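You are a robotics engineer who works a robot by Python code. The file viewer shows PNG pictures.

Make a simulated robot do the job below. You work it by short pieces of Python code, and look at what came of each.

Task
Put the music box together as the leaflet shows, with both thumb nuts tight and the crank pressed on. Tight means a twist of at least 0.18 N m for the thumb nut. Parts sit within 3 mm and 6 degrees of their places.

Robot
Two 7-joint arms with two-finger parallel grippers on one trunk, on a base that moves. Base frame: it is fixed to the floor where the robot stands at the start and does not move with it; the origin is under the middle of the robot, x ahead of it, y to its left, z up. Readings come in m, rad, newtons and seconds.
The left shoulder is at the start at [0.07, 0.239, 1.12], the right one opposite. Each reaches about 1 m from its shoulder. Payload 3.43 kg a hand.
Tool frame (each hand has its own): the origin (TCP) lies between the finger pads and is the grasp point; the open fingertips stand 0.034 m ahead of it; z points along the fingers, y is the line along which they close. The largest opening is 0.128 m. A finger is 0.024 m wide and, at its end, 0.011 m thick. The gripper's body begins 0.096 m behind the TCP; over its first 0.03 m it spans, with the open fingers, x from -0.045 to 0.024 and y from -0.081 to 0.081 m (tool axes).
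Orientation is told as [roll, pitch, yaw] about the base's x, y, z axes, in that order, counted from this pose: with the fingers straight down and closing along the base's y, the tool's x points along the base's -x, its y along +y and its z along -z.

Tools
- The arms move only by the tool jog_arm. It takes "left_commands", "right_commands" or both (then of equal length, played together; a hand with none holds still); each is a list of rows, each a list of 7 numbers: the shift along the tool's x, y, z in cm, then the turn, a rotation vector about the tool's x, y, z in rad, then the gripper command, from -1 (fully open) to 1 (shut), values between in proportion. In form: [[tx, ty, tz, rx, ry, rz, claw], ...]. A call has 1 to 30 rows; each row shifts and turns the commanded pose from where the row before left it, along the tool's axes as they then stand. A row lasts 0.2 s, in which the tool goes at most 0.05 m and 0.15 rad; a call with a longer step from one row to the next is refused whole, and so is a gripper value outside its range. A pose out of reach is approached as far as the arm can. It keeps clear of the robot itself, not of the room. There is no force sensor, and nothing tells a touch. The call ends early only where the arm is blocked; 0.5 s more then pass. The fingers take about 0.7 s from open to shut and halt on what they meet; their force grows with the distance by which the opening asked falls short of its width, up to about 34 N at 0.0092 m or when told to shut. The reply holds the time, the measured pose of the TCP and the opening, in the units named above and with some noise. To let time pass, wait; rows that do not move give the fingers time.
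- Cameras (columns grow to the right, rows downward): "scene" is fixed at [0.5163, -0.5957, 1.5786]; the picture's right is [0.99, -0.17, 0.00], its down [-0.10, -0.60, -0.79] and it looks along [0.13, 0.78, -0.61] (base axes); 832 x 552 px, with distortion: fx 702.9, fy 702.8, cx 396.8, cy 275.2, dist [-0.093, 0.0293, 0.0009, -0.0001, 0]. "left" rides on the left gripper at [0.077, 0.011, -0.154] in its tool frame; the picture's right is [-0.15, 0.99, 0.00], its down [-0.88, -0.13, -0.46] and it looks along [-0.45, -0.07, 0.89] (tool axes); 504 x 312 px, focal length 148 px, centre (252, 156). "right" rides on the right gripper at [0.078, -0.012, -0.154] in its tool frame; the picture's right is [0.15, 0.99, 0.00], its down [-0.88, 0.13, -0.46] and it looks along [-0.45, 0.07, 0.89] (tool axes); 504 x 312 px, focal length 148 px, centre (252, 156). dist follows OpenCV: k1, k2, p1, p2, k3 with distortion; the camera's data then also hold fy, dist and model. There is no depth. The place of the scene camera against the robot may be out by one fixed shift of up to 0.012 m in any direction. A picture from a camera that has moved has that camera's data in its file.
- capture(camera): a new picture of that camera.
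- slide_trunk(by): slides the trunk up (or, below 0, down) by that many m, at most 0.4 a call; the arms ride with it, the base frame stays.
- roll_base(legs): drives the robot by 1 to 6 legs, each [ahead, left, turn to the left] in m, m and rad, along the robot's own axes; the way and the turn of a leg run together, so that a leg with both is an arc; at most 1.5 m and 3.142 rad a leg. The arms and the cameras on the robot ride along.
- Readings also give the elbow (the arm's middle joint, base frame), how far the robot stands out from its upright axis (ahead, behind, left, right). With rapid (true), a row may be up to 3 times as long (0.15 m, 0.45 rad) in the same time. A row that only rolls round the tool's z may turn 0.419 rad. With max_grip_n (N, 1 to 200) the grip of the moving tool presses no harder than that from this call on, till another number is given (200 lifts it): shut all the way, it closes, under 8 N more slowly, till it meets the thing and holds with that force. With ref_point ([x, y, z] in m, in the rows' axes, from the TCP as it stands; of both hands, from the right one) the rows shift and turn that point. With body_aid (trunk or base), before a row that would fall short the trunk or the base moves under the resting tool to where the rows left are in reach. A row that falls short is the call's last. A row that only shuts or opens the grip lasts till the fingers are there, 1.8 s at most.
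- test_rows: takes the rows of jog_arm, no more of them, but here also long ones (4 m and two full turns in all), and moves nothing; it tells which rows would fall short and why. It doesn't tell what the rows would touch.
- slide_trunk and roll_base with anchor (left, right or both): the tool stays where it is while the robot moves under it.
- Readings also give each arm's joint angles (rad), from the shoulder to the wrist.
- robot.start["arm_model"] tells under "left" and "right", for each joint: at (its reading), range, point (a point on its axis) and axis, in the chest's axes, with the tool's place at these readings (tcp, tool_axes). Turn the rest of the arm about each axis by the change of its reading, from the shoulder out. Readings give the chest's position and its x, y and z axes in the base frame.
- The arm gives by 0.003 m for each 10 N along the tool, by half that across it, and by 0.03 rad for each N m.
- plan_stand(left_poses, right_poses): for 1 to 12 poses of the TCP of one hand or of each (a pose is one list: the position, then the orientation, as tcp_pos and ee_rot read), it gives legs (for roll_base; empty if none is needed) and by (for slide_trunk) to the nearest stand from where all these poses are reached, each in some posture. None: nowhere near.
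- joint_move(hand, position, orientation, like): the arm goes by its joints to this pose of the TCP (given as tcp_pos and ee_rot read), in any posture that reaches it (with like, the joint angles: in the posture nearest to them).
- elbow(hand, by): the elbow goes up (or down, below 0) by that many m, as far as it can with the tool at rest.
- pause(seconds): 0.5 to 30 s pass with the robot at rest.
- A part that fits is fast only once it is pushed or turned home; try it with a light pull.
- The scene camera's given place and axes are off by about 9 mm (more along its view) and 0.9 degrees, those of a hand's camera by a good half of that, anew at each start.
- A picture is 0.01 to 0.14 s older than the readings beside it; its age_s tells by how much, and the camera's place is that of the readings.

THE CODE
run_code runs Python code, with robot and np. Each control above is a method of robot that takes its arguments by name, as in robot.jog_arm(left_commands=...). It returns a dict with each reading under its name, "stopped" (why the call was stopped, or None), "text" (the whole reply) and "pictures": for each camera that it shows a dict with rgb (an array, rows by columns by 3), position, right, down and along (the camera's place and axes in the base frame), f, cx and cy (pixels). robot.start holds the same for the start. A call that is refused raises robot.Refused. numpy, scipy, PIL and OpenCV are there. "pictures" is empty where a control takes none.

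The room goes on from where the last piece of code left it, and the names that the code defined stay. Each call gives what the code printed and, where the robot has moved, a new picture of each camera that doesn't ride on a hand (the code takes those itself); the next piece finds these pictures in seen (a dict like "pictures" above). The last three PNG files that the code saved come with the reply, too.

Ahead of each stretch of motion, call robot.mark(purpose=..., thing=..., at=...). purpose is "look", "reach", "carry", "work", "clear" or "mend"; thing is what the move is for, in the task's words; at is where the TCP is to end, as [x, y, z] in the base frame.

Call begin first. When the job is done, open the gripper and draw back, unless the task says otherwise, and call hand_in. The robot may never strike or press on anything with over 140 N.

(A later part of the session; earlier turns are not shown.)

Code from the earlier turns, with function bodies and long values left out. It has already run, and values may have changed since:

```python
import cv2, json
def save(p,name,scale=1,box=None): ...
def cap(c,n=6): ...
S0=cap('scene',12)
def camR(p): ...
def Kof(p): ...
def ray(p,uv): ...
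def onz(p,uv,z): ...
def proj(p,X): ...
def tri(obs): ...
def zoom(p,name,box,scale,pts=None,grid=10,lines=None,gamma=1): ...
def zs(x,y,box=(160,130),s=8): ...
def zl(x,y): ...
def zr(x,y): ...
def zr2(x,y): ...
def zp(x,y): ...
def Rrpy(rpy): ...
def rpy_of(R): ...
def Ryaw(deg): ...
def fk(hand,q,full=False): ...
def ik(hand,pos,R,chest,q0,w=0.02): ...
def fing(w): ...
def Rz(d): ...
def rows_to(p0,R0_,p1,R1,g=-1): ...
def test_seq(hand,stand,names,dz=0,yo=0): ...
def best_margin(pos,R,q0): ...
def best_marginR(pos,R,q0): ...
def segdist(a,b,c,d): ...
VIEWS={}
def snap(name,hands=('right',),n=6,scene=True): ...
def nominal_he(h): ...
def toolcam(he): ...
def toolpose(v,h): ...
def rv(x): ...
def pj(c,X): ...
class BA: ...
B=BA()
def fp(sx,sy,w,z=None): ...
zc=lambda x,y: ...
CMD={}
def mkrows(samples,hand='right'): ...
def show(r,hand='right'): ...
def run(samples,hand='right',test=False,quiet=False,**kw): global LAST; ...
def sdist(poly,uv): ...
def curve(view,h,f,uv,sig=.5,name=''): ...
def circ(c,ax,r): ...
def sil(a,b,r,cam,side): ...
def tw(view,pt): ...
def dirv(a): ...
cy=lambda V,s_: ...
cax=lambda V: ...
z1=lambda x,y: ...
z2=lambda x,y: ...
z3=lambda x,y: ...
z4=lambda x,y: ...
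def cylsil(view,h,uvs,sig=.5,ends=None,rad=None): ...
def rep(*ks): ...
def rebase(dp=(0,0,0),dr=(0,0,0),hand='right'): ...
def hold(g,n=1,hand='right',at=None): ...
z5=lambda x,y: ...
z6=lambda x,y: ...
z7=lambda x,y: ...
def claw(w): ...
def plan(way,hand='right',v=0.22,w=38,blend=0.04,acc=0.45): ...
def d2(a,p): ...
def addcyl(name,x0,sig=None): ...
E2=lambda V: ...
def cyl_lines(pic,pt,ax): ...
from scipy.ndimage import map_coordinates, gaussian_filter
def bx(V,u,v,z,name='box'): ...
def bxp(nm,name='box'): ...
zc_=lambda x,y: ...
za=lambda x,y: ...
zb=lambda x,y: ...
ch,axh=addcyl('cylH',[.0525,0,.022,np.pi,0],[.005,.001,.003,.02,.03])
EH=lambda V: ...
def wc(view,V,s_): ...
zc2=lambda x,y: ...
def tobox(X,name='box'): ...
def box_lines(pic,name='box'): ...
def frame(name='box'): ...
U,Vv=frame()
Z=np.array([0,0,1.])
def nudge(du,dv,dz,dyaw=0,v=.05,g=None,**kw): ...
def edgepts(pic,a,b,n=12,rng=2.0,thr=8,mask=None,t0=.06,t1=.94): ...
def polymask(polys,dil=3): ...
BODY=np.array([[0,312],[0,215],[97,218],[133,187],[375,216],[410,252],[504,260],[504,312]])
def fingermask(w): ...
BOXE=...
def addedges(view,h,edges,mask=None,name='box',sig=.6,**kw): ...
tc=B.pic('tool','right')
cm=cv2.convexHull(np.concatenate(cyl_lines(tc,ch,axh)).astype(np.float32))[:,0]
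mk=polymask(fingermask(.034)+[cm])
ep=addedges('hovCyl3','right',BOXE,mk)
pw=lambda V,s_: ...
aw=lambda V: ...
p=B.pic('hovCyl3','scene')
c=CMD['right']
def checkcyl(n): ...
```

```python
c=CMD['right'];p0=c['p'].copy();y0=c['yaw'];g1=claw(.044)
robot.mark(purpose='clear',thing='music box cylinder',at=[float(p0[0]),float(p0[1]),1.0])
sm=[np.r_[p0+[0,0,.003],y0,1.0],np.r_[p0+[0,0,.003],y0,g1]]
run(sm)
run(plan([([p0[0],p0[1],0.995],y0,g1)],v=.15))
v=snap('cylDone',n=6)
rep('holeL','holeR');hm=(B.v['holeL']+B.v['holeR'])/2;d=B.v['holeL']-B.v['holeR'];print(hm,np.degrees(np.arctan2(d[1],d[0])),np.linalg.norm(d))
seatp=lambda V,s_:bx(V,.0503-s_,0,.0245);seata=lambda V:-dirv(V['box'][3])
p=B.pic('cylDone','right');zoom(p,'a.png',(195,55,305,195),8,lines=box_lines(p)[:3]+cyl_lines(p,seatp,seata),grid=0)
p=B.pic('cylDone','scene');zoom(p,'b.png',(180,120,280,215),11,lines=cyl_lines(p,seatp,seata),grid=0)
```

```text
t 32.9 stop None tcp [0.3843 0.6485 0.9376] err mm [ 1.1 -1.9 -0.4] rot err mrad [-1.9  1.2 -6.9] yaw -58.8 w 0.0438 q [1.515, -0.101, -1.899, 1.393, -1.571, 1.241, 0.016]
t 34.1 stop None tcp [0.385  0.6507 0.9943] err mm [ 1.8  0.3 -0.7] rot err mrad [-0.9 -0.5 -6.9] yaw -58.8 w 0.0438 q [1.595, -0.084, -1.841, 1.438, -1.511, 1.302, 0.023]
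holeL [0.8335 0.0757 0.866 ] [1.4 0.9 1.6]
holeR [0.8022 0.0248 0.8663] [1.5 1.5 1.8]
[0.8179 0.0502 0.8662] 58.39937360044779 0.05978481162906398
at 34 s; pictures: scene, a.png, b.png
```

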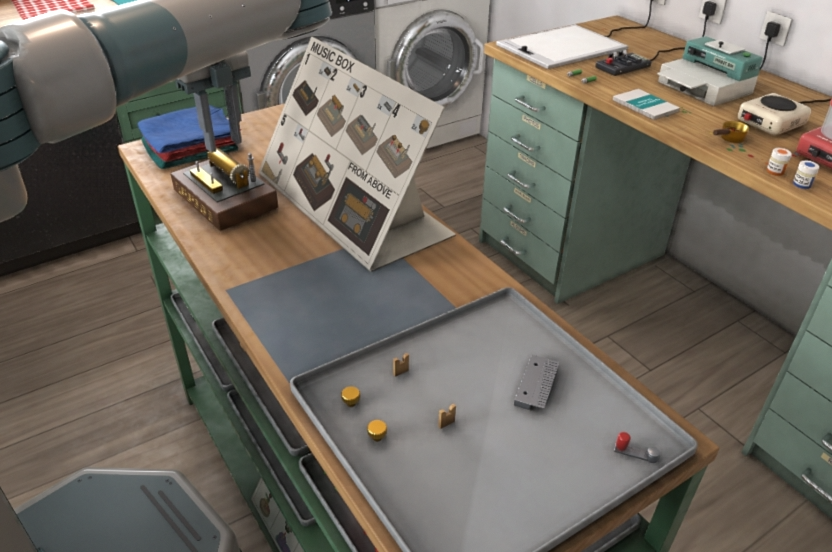

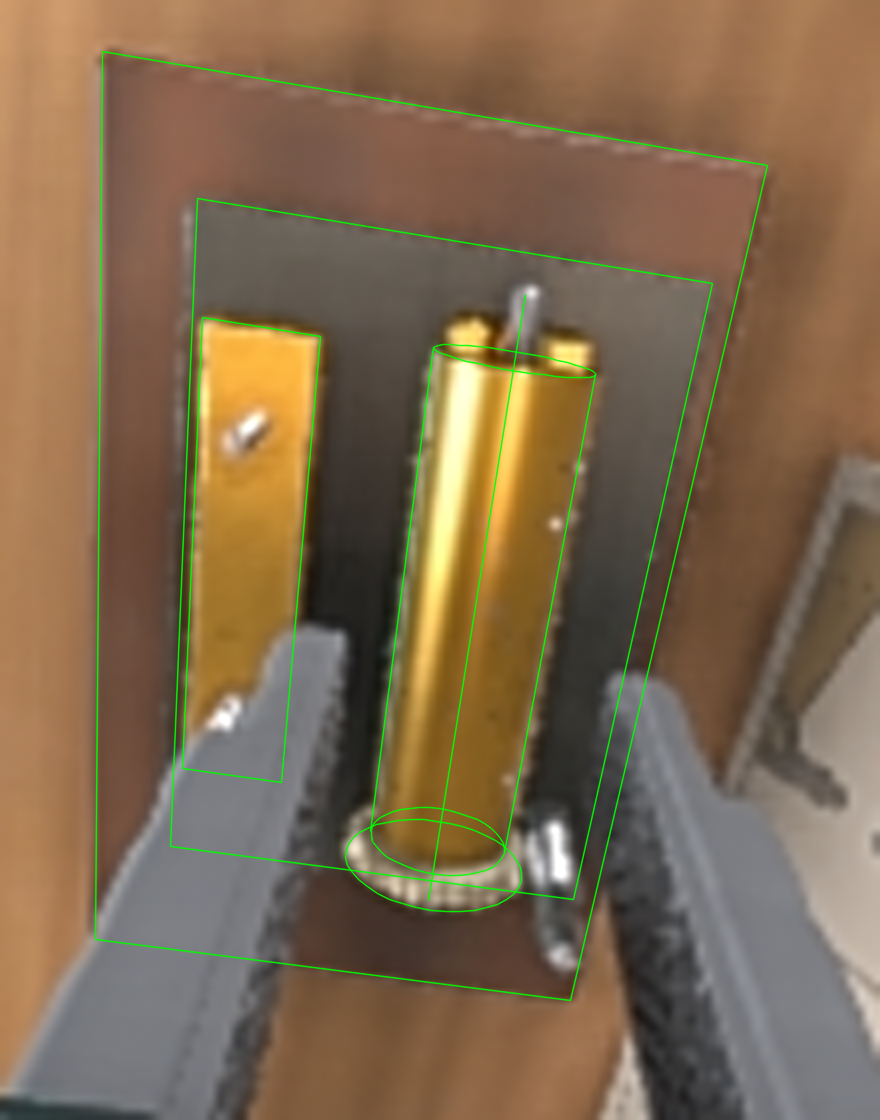

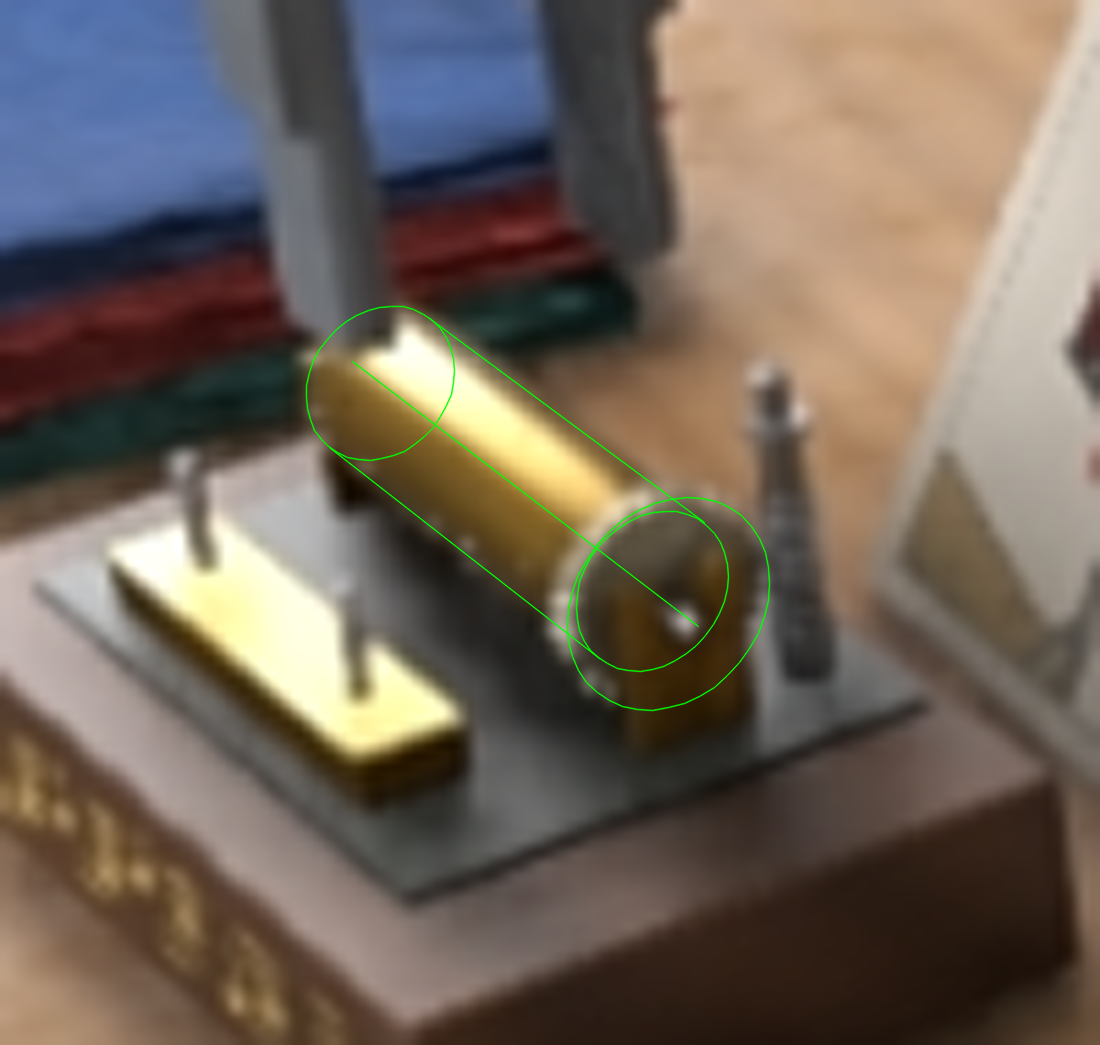

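```python
g2=claw(.118);c=CMD['right']['p']
sm=plan([([c[0]+.01,c[1]-.03,1.025],-58,g1),([0.50,0.36,1.03],-50,g2),([0.70,0.13,1.01],-38,g2),([0.818,0.050,0.985],-31.6,g2),([0.818,0.050,0.93],-31.6,g2)],blend=.06)
run(sm,test=True)
robot.mark(purpose='reach',thing='music box comb',at=[0.818,0.050,0.889])
run(sm)
v=snap('preComb');save(v['right'],'r.png',3)
zoom(v['right'],'a.png',(200,110,310,185),11)
zoom(v['scene'],'b.png',(480,290,600,430),7)
```

```text
every row is in reach 22
t 39.5 stop None tcp [0.8155 0.0482 0.9305] err mm [-2.5 -1.8  0.5] rot err mrad [ 3.9 -1.2 -1.5] yaw -31.6 w 0.1181 q [1.581, 1.222, -2.019, 1.485, -1.527, 1.127, -1.712]
at 39 s; pictures: scene, r.png, a.png, b.png
```

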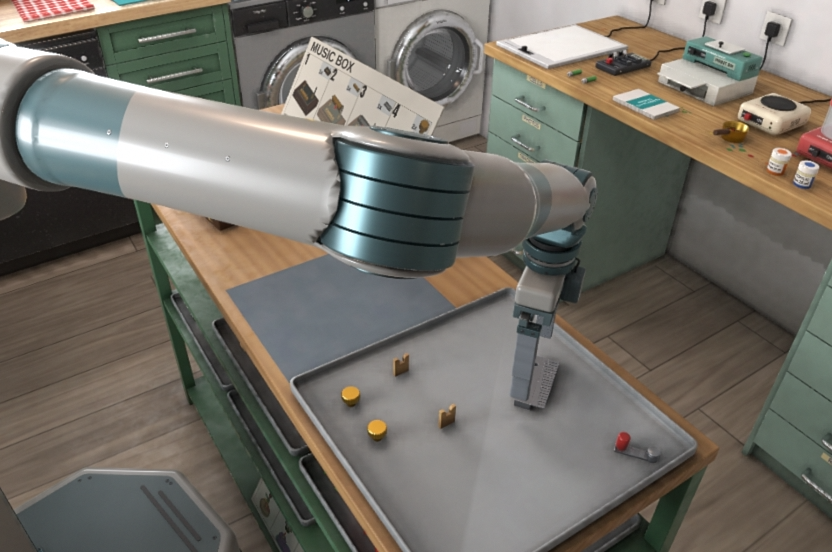

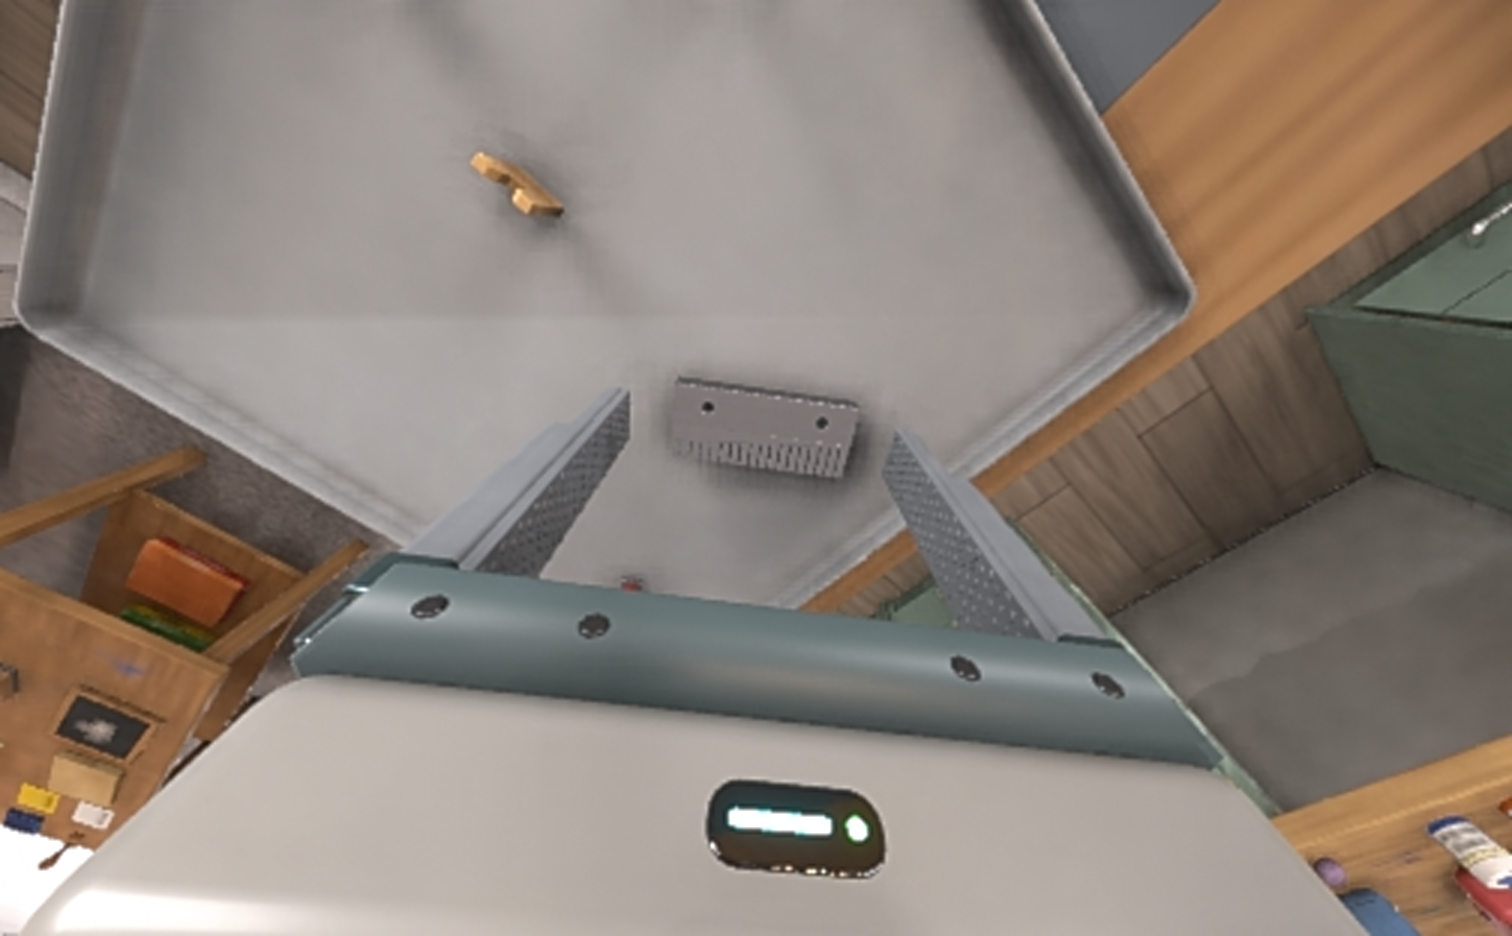

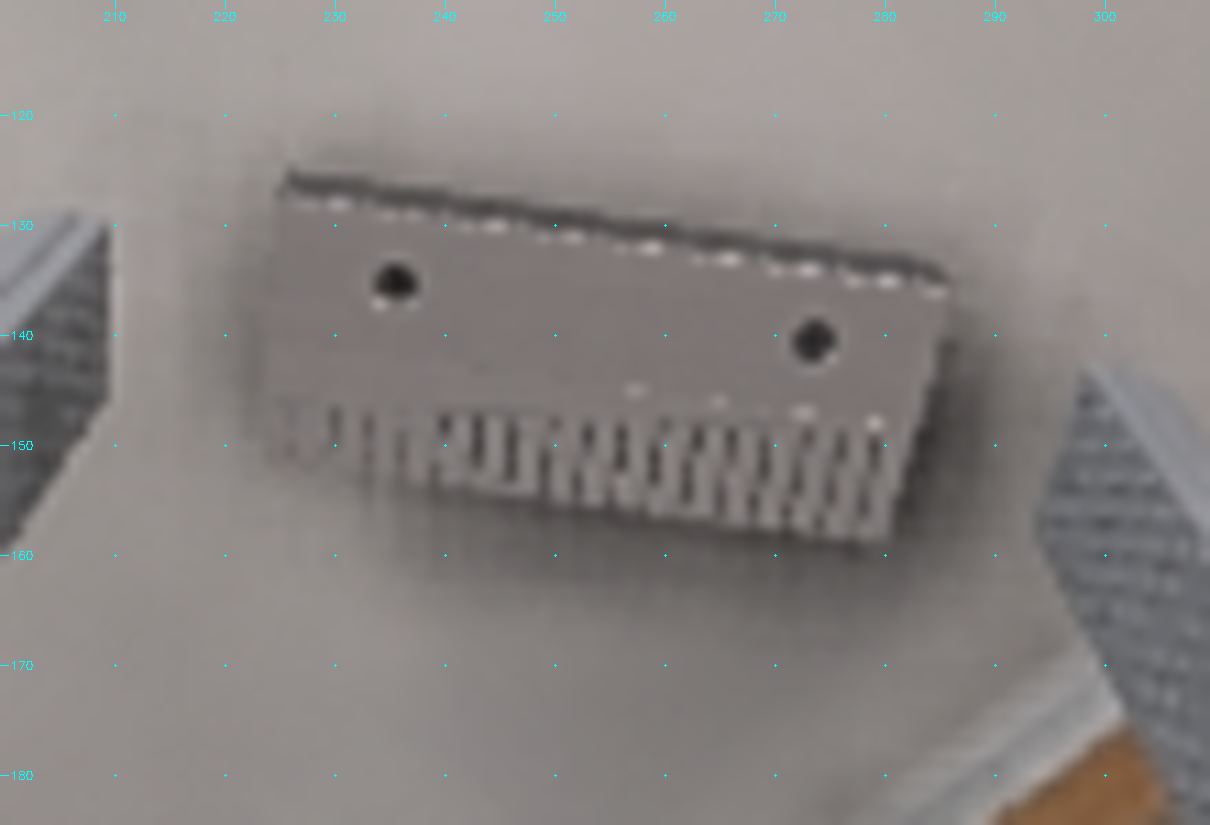

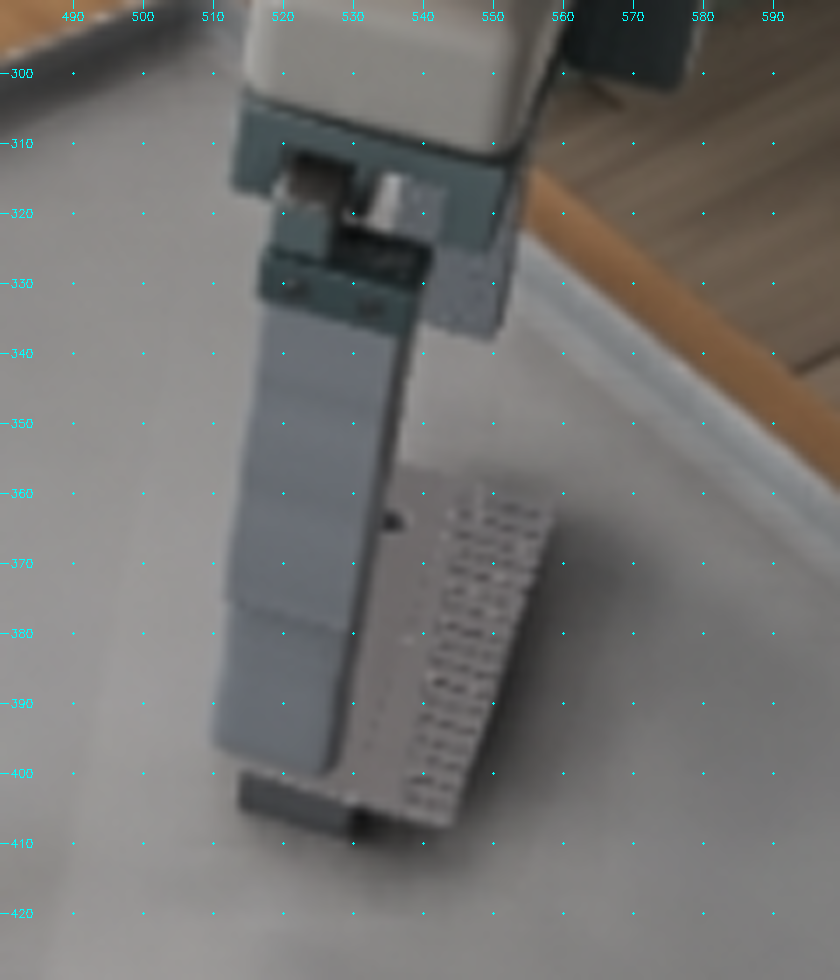

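```python
def blob(pic,uv,r=4,dark=True):
    im=pic['rgb'].astype(float).mean(2);u,v_=int(round(uv[0])),int(round(uv[1]))
    a=im[v_-r:v_+r+1,u-r:u+r+1];bg=np.median(np.r_[a[0],a[-1],a[:,0],a[:,-1]]);w=(bg-a) if dark else (a-bg)
    w=np.clip(w-.2*w.max(),0,None);yy,xx=np.mgrid[v_-r:v_+r+1,u-r:u+r+1];return np.array([(w*xx).sum(),(w*yy).sum()])/w.sum()
v=VIEWS['preComb'];hR=blob(v['right'],(235.6,135));hL=blob(v['right'],(273.6,140.4));print(hR,hL,blob(S0,(535.5,364)),blob(S0,(525,392.4)))
B.obs('preComb','right','holeR',hR,.25);B.obs('preComb','right','holeL',hL,.25)
B.fn('holes',lambda V:np.array([(np.linalg.norm(V['holeL']-V['holeR'])-2*V['stud'][0])/.0002,(V['holeL'][2]-V['holeR'][2])/.0002]))
B.var('combd',[.0485,-.0106,.0304,.012,.012],[.001,.001,.001,.004,.003]) # half length, front, teeth tip, thickness, back of bar
def cb(u,v_,z):
    def f(V):
        d=V['holeL']-V['holeR'];d=d/np.linalg.norm(d);n=np.array([d[1],-d[0],0]);k=V['combd']
        return (V['holeL']+V['holeR'])/2+d*u*k[0]+n*k[v_]-np.array([0,0,z*k[3]])
    return f
zq=lambda x,y:zs(x,y,(495,340),12);za=lambda x,y:zs(x,y,(200,110),11);zb=lambda x,y:zs(x,y,(480,290),7)
for f,uv in[(cb(-1,1,0),zq(236,718)),(cb(-1,1,1),zq(228,786)),(cb(-1,4,1),zq(418,838)),(cb(-1,2,0),zq(598,820)),(cb(1,2,0),zq(778,245))]:B.obs('start','scene',f,uv,.5)
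for f,uv in[(cb(-1,1,0),za(278,193)),(cb(-1,1,1),za(288,170)),(cb(1,1,0),za(952,288)),(cb(1,1,1),za(945,265)),(cb(1,2,0),za(888,543))]:B.obs('preComb','right',f,uv,.5)
B.obs('preComb','scene',tw('preComb',fp(-1,1,.118)),zb(497,340),.7);B.obs('preComb','scene',tw('preComb',fp(-1,-1,.118)),zb(339,766),1.0)
B.obs('tool','right',fp(1,-1,.118),za(108,218),.6);B.obs('tool','right',fp(-1,-1,.118),za(109,400),.6);B.obs('tool','right',fp(1,1,.118),za(1083,367),.6);B.obs('tool','right',fp(-1,1,.118),za(1033,525),.6)
B.solve(show=3.5);rep('he_right','fg','holeL','holeR','combd','mat1','mat2')
hm=(B.v['holeL']+B.v['holeR'])/2;d=B.v['holeL']-B.v['holeR'];print(hm,np.degrees(np.arctan2(d[1],d[0])),B.tool('preComb')[0]-CMD['right']['p'])
```

```text
[235.5726 135.1629] [273.4984 140.5151] [535.5439 363.9907] [525.0075 392.4761]
rms 0.63 n 942 208 it 3
he_right [ 0.0004 -0.0002  0.0015  0.0043  0.0086  0.006 ] [0.5 0.3 0.9 1.7 1.2 1.3]
fg [0.0116 0.0344 0.0006] [0.2 0.7 0.2]
holeL [0.8336 0.0757 0.8665] [0.7 0.6 1.1]
holeR [0.8024 0.0245 0.8664] [0.7 0.6 1.1]
combd [ 0.0478 -0.0104  0.0306  0.0112  0.0117] [0.3 0.4 0.5 0.8 0.8]
mat1 [0.3858 0.3393 0.8491] [0.7 0.8 1.3]
mat2 [0.4836 0.111  0.8491] [1.  0.9 1.3]
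[0.818  0.0501 0.8665] 58.680908594478964 [-0.0025 -0.0016  0.0003]
at 39 s; pictures: none, as the robot has not moved
```

```python
tgt=np.array([hm[0]+.0025+.0006,hm[1]+.0016-.0004,0.8905])
sm=plan([(tgt,-31.3,g2)],v=.08)
sm+=hold(g2,1,at=sm[-1])+hold(1.0,2,at=sm[-1])
run(sm)
v=snap('gripComb')
print(blob(v['right'],proj(B.pic('gripComb','right'),B.v['holeR'])[0]),blob(v['right'],proj(B.pic('gripComb','right'),B.v['holeL'])[0]),proj(B.pic('gripComb','right'),[B.v['holeR'],B.v['holeL']]))
zoom(v['right'],'a.png',(200,110,310,185),11)
zoom(v['scene'],'b.png',(480,320,580,430),8)
```

```text
t 41.7 stop None tcp [0.8204 0.051  0.8913] err mm [-0.7 -0.3  0.8] rot err mrad [1.2 3.9 0.3] yaw -31.3 w 0.0954 q [1.494, 1.175, -2.019, 1.414, -1.513, 1.056, -1.744]
[230.4348 143.2597] [275.7829 149.9096] [[228.6093 142.6452]
 [274.101  149.1301]]
at 42 s; pictures: scene, a.png, b.png
```

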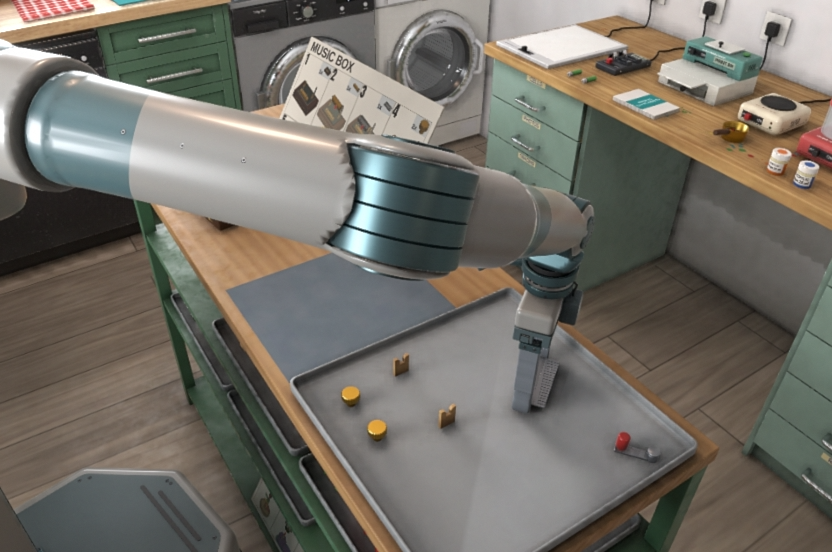

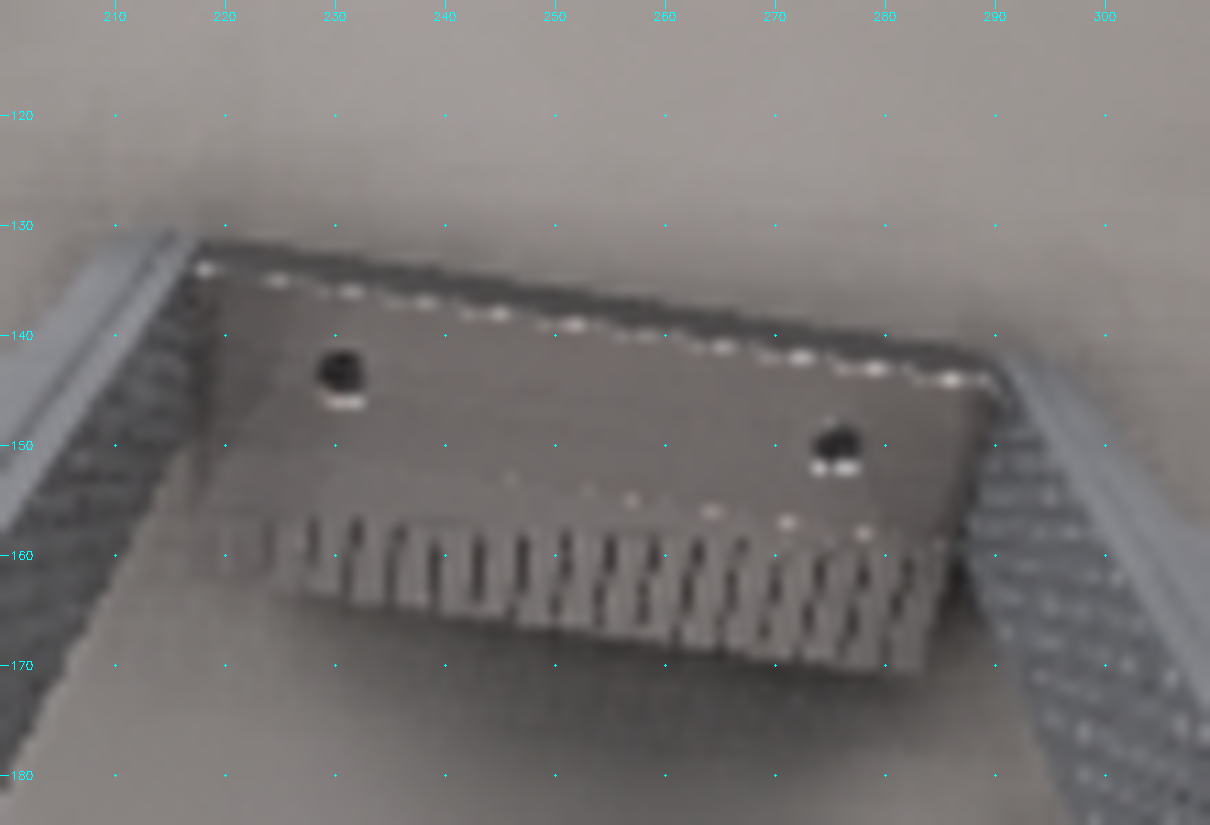

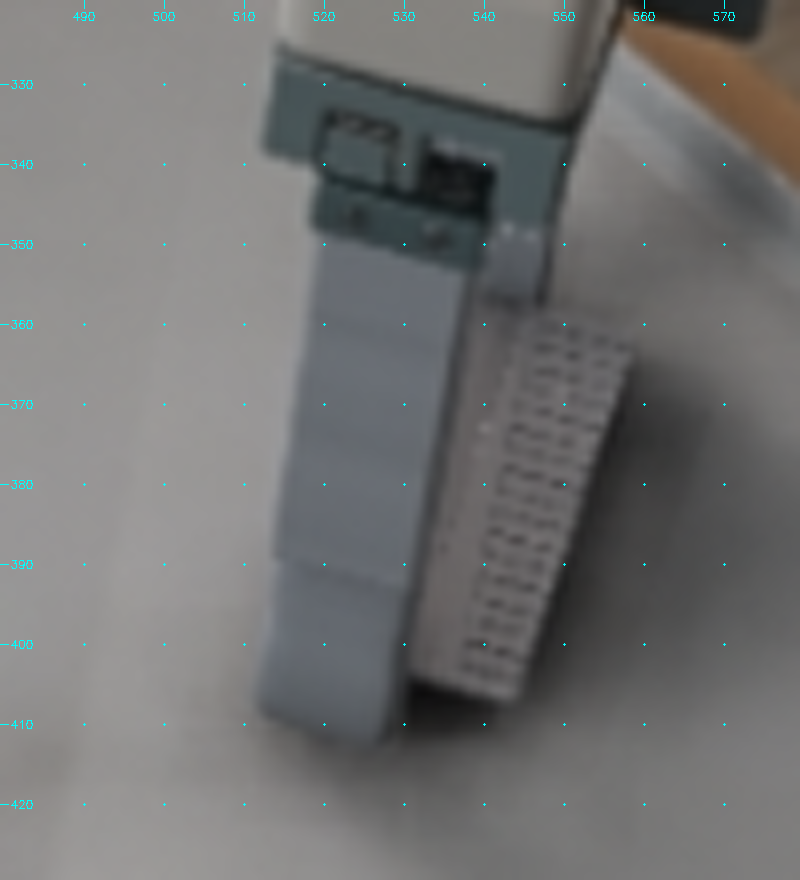

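```python
sc=bx(B.v,0,B.v['stud'][1],0);print(sc)
c=CMD['right']['p'];byaw=np.degrees(B.v['box'][3])-90
sm=plan([([c[0],c[1],0.97],-31.3,1.0),([0.68,0.14,1.02],-15,1.0),([0.49,0.37,1.04],10,1.0),([sc[0]-.001,sc[1],1.045],byaw+.3,1.0),([sc[0]-.001,sc[1],1.004],byaw+.3,1.0)],blend=.05)
run(sm,test=True)
robot.mark(purpose='carry',thing='music box comb',at=[float(sc[0]),float(sc[1]),0.941])
run(sm)
v=snap('hovComb',n=8);save(v['right'],'r.png',3)
p=B.pic('hovComb','right');zoom(p,'a.png',(185,95,335,200),8,lines=box_lines(p)[:6])
zoom(v['scene'],'b.png',(165,100,285,215),9)
```

```text
[0.3427 0.6285 0.8925]
every row is in reach 23
t 47.6 stop None tcp [0.3438 0.6268 1.0036] err mm [ 2.1 -1.7 -0.4] rot err mrad [-6.  -3.6 -5.7] yaw 31.1 w 0.0954 q [1.592, -0.086, -1.812, 1.569, -1.552, 1.333, -1.408]
at 48 s; pictures: scene, r.png, a.png, b.png
```

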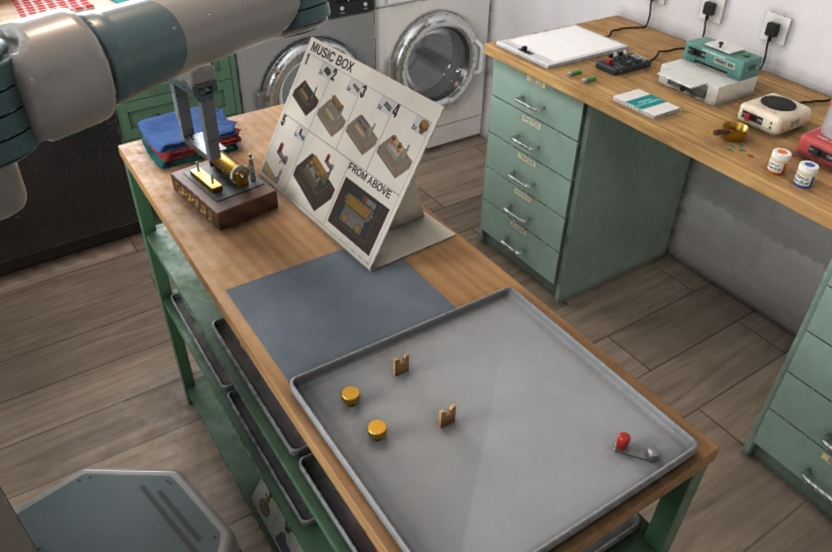

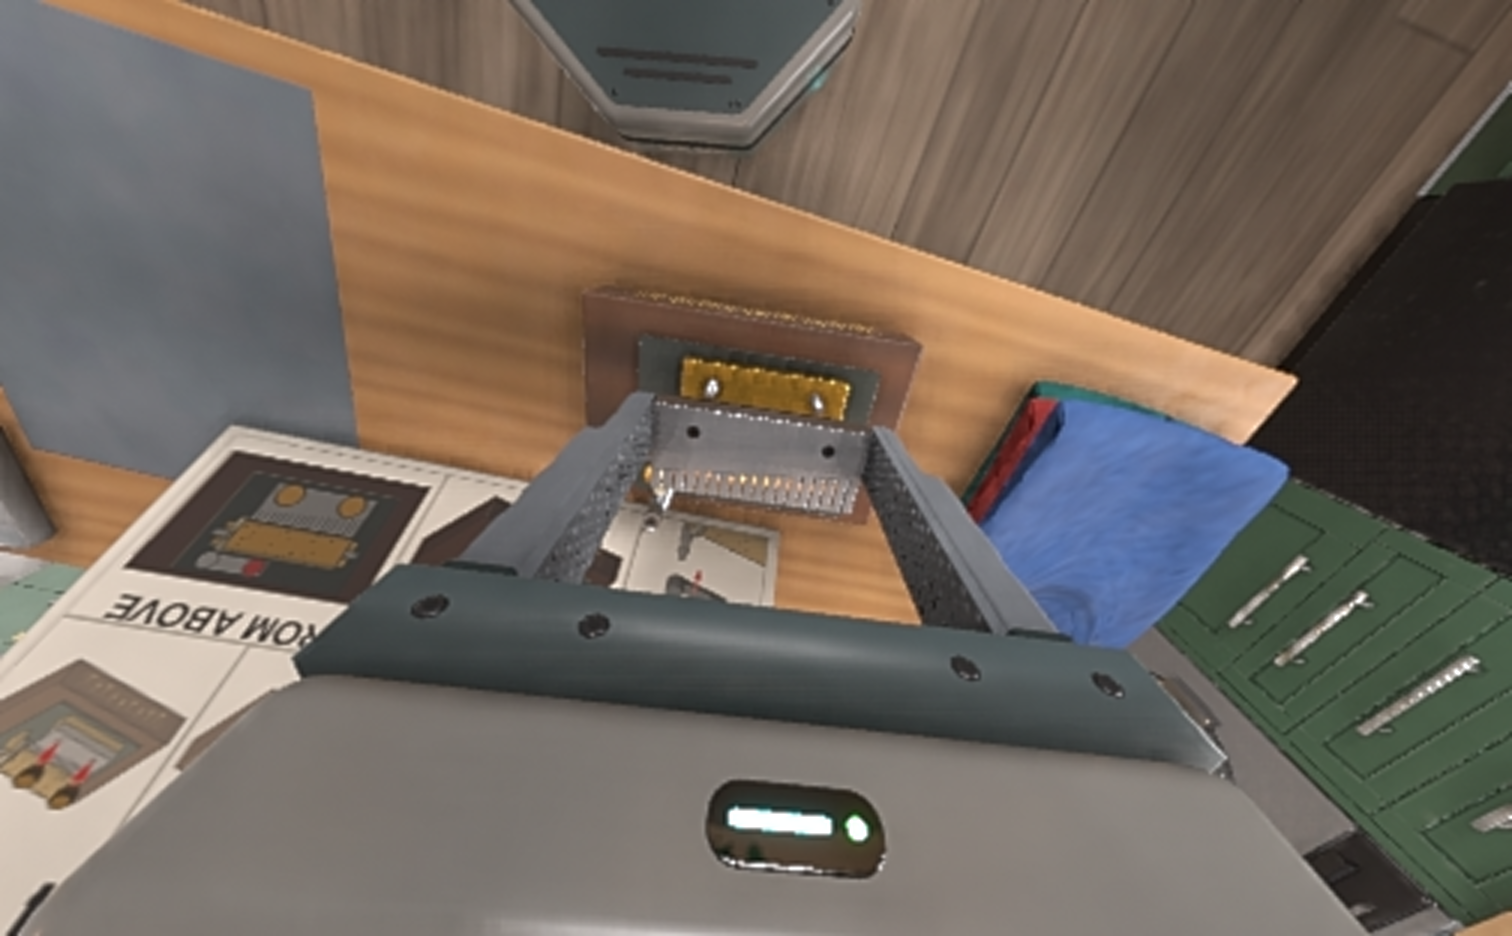

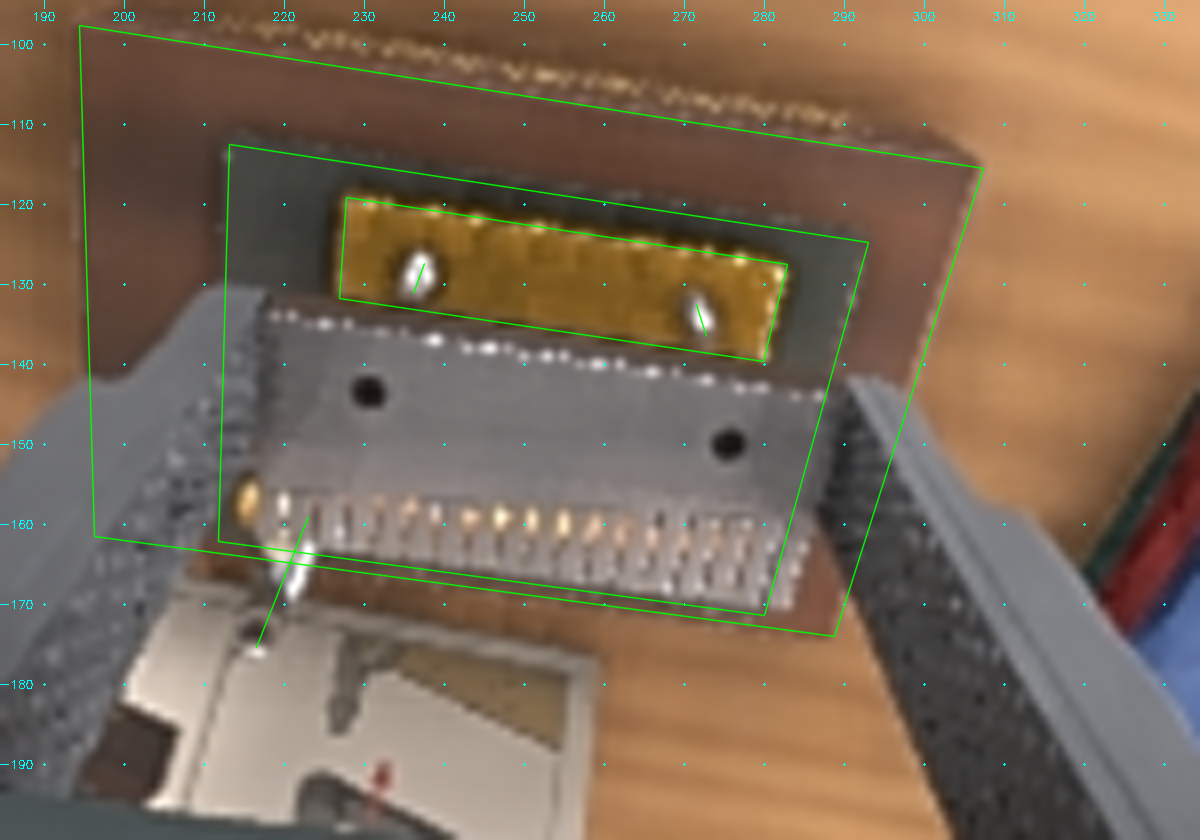

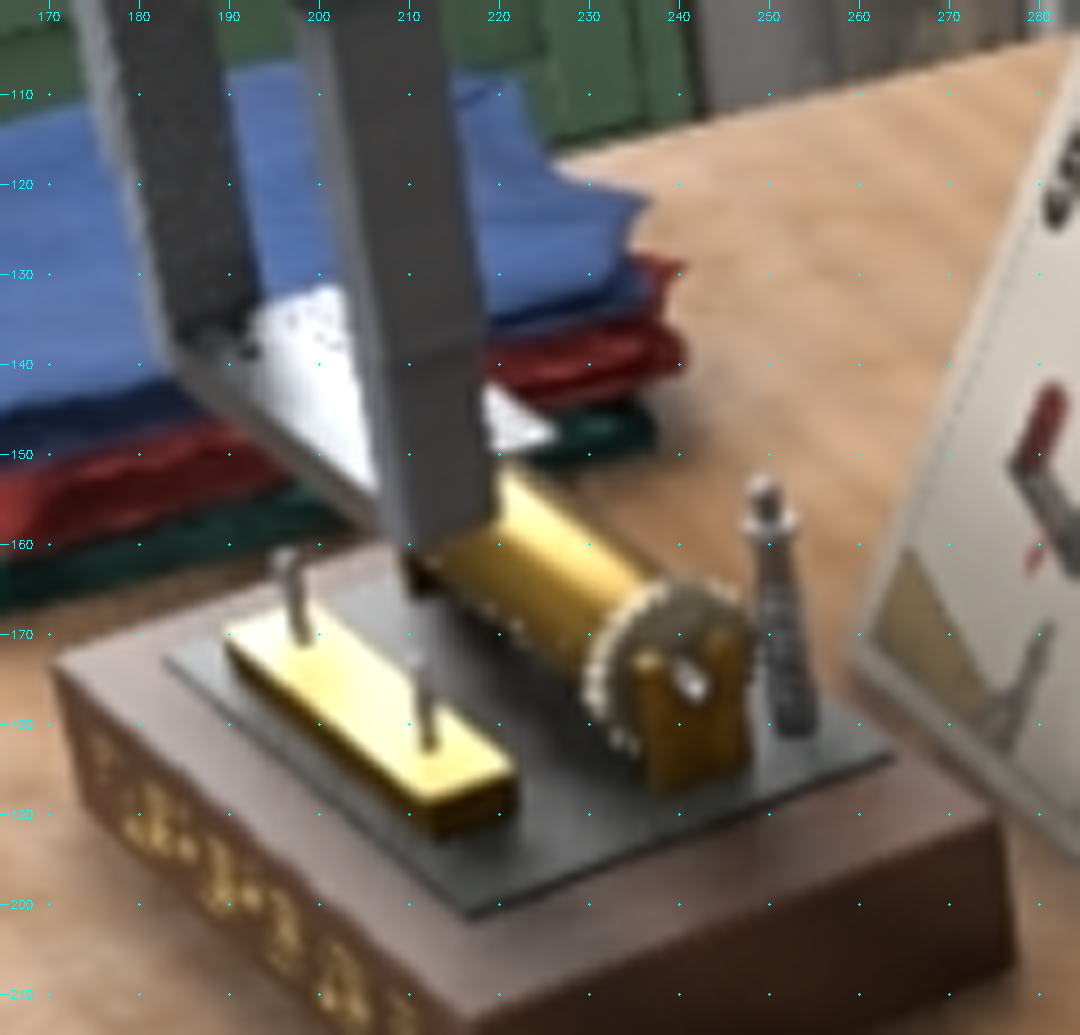

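```python
v=VIEWS['hovComb'];hR=blob(v['right'],(230.6,143.4));hL=blob(v['right'],(275.6,150));print(hR,hL)
B.var('combH',[0,0,.0245,0,0,0],[.003,.001,.003,.02,.02,.02])
def hh(u,v_=0,z=0):
    def f(V):
        c=V['combH'];return c[:3]+rv(c[3:])@np.array([-v_,u,z])
    return f
B.obs('tool','right',hh(-.030),hR,.2);B.obs('tool','right',hh(.030),hL,.2)
B.tool('gripComb')
B.fn('combz',lambda V:np.array([(tw('gripComb',hh(u,v_))(V)[2]-V['holeL'][2])/.0003 for u,v_ in[(-.045,-.01),(.045,-.01),(0,.03)]]))
zb=lambda x,y:zs(x,y,(165,100),9);za=lambda x,y:zs(x,y,(185,95),8)
B.obs('hovComb','scene',tw('hovComb',hh(-.0478,.0306)),zb(560,435),.7)
tc=B.pic('tool','right')
cm=cv2.convexHull(proj(tc,[hh(u,v_,z)(B.v) for u in(-.05,.05) for v_ in(-.011,.031) for z in(0,.012)]).astype(np.float32))[:,0]
mkC=polymask(fingermask(.096)+[cm],2)
E2_=[('box_FL','box_BL'),('box_BR','box_FR'),('box_FRb','box_FLb'),('pl_FL','pl_BL'),('pl_BR','pl_FR'),('k_FL','k_BL'),('k_BR','k_FR'),('k_FRb','k_FLb')]
ep=addedges('hovComb','right',E2_[:-1],mkC)
for k,uv in dict(studRb=za(421,262),studR=za(416,288),studLb=za(695,305),studL=za(706,328),k_FR=za(343,200),k_FL=za(787,267),box_FR=za(77,27),box_FL=za(984,166),shaft=za(256,645)).items():B.obs('hovComb','right',bxp(k),uv,.45)
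B.obs('hovComb','right','mat1',(103.8,30.2),.5)
B.solve(show=3.5);rep('he_right','box','stud','block','combH','n_hovComb_right')
def combstate(n):
    print('hole bottoms in box mm',[(tobox(tw(n,hh(u,0,.0115))(B.v))*1000).round(2) for u in(-.03,.03)],'studs',B.v['stud']*1000,'meas-cmd',B.tool(n)[0]-CMD['right']['p'])
combstate('hovComb')
p=B.pic('hovComb','right');zoom(p,'a.png',(185,90,315,165),9,lines=box_lines(p)[:6],pts=ep,grid=0)
```

```text
[230.608  143.5652] [275.7421 150.1211]
rms 0.66 n 1013 226 it 2
he_right [ 0.0004 -0.0003  0.0014  0.0046  0.0084  0.006 ] [0.4 0.3 0.8 1.6 1.2 1.2]
box [0.3835 0.6527 0.8928 2.1087] [0.4 0.3 1.  1.6]
stud [ 0.03   -0.0476  0.0329] [0.2 0.3 0.7]
block [ 0.0478 -0.0367 -0.059   0.0129] [0.2 0.3 0.3 0.6]
combH [ 0.0002  0.0002  0.0252 -0.0033 -0.0017  0.0036] [0.4 0.3 1.  4.7 8.3 6.7]
n_hovComb_right [ 0.0002  0.0004 -0.0001  0.0002  0.     -0.0002] [0.4 0.4 0.5 1.1 1.2 1.1]
hole bottoms in box mm [array([-31.3 , -46.69,  73.24]), array([ 28.69, -46.45,  73.05])] studs [ 30.0153 -47.5568  32.9015] meas-cmd [ 0.0025 -0.0006 -0.0013]
at 48 s; pictures: a.png
```

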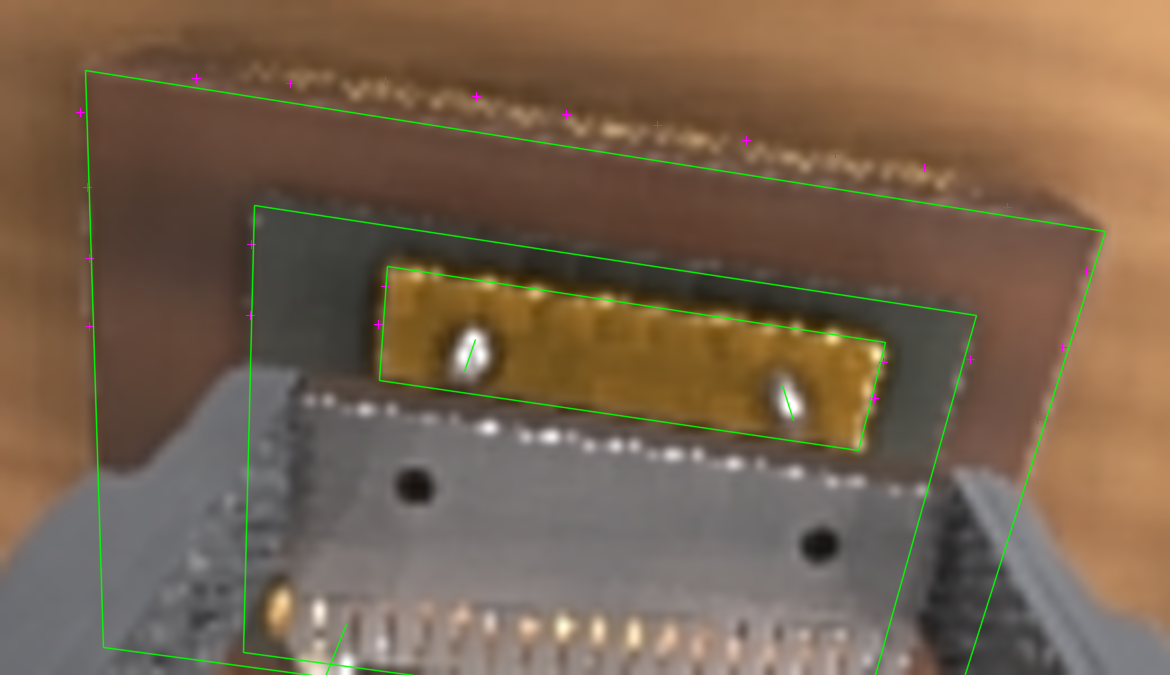

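```python
B.terms=[t for t in B.terms if not(t[0]=='l' and t[1]=='hovComb' and t[3][0].__name__=='box_FRb')]
B.solve(show=3.5);combstate('hovComb')
def combErr(n):
    a,b=[tobox(tw(n,hh(u,0,.0115))(B.v))*1000 for u in(-.03,.03)];m=(a+b)/2
    return m[0],m[1]-B.v['stud'][1]*1000,m[2],np.degrees((a[1]-b[1])/60)
e=combErr('hovComb');print(e)
nudge(-e[0],-e[1],36-e[2],-e[3],v=.06)
v=snap('hovComb2',n=8)
p=B.pic('hovComb2','right');zoom(p,'a.png',(175,90,325,170),8,lines=box_lines(p)[:3])
p=B.pic('hovComb2','scene');zoom(p,'b.png',(170,130,260,210),12,lines=box_lines(p)[3:5],grid=0)
```

```text
rms 0.63 n 1003 226 it 1
hole bottoms in box mm [array([-31.31, -46.81,  73.25]), array([ 28.69, -46.61,  73.07])] studs [ 30.0192 -47.5839  32.8426] meas-cmd [ 0.0024 -0.0007 -0.0013]
(np.float64(-1.3071991992277976), np.float64(0.8773119448822158), np.float64(73.1587575062349), np.float64(-0.1940313600595427))
t 48.7 stop None tcp [0.3427 0.6281 0.9668] err mm [ 2.4 -1.  -0. ] rot err mrad [-1.  -4.1 -0.1] yaw 31.3 w 0.0954 q [1.539, -0.094, -1.85, 1.55, -1.606, 1.293, -1.412]
at 49 s; pictures: scene, a.png, b.png
```

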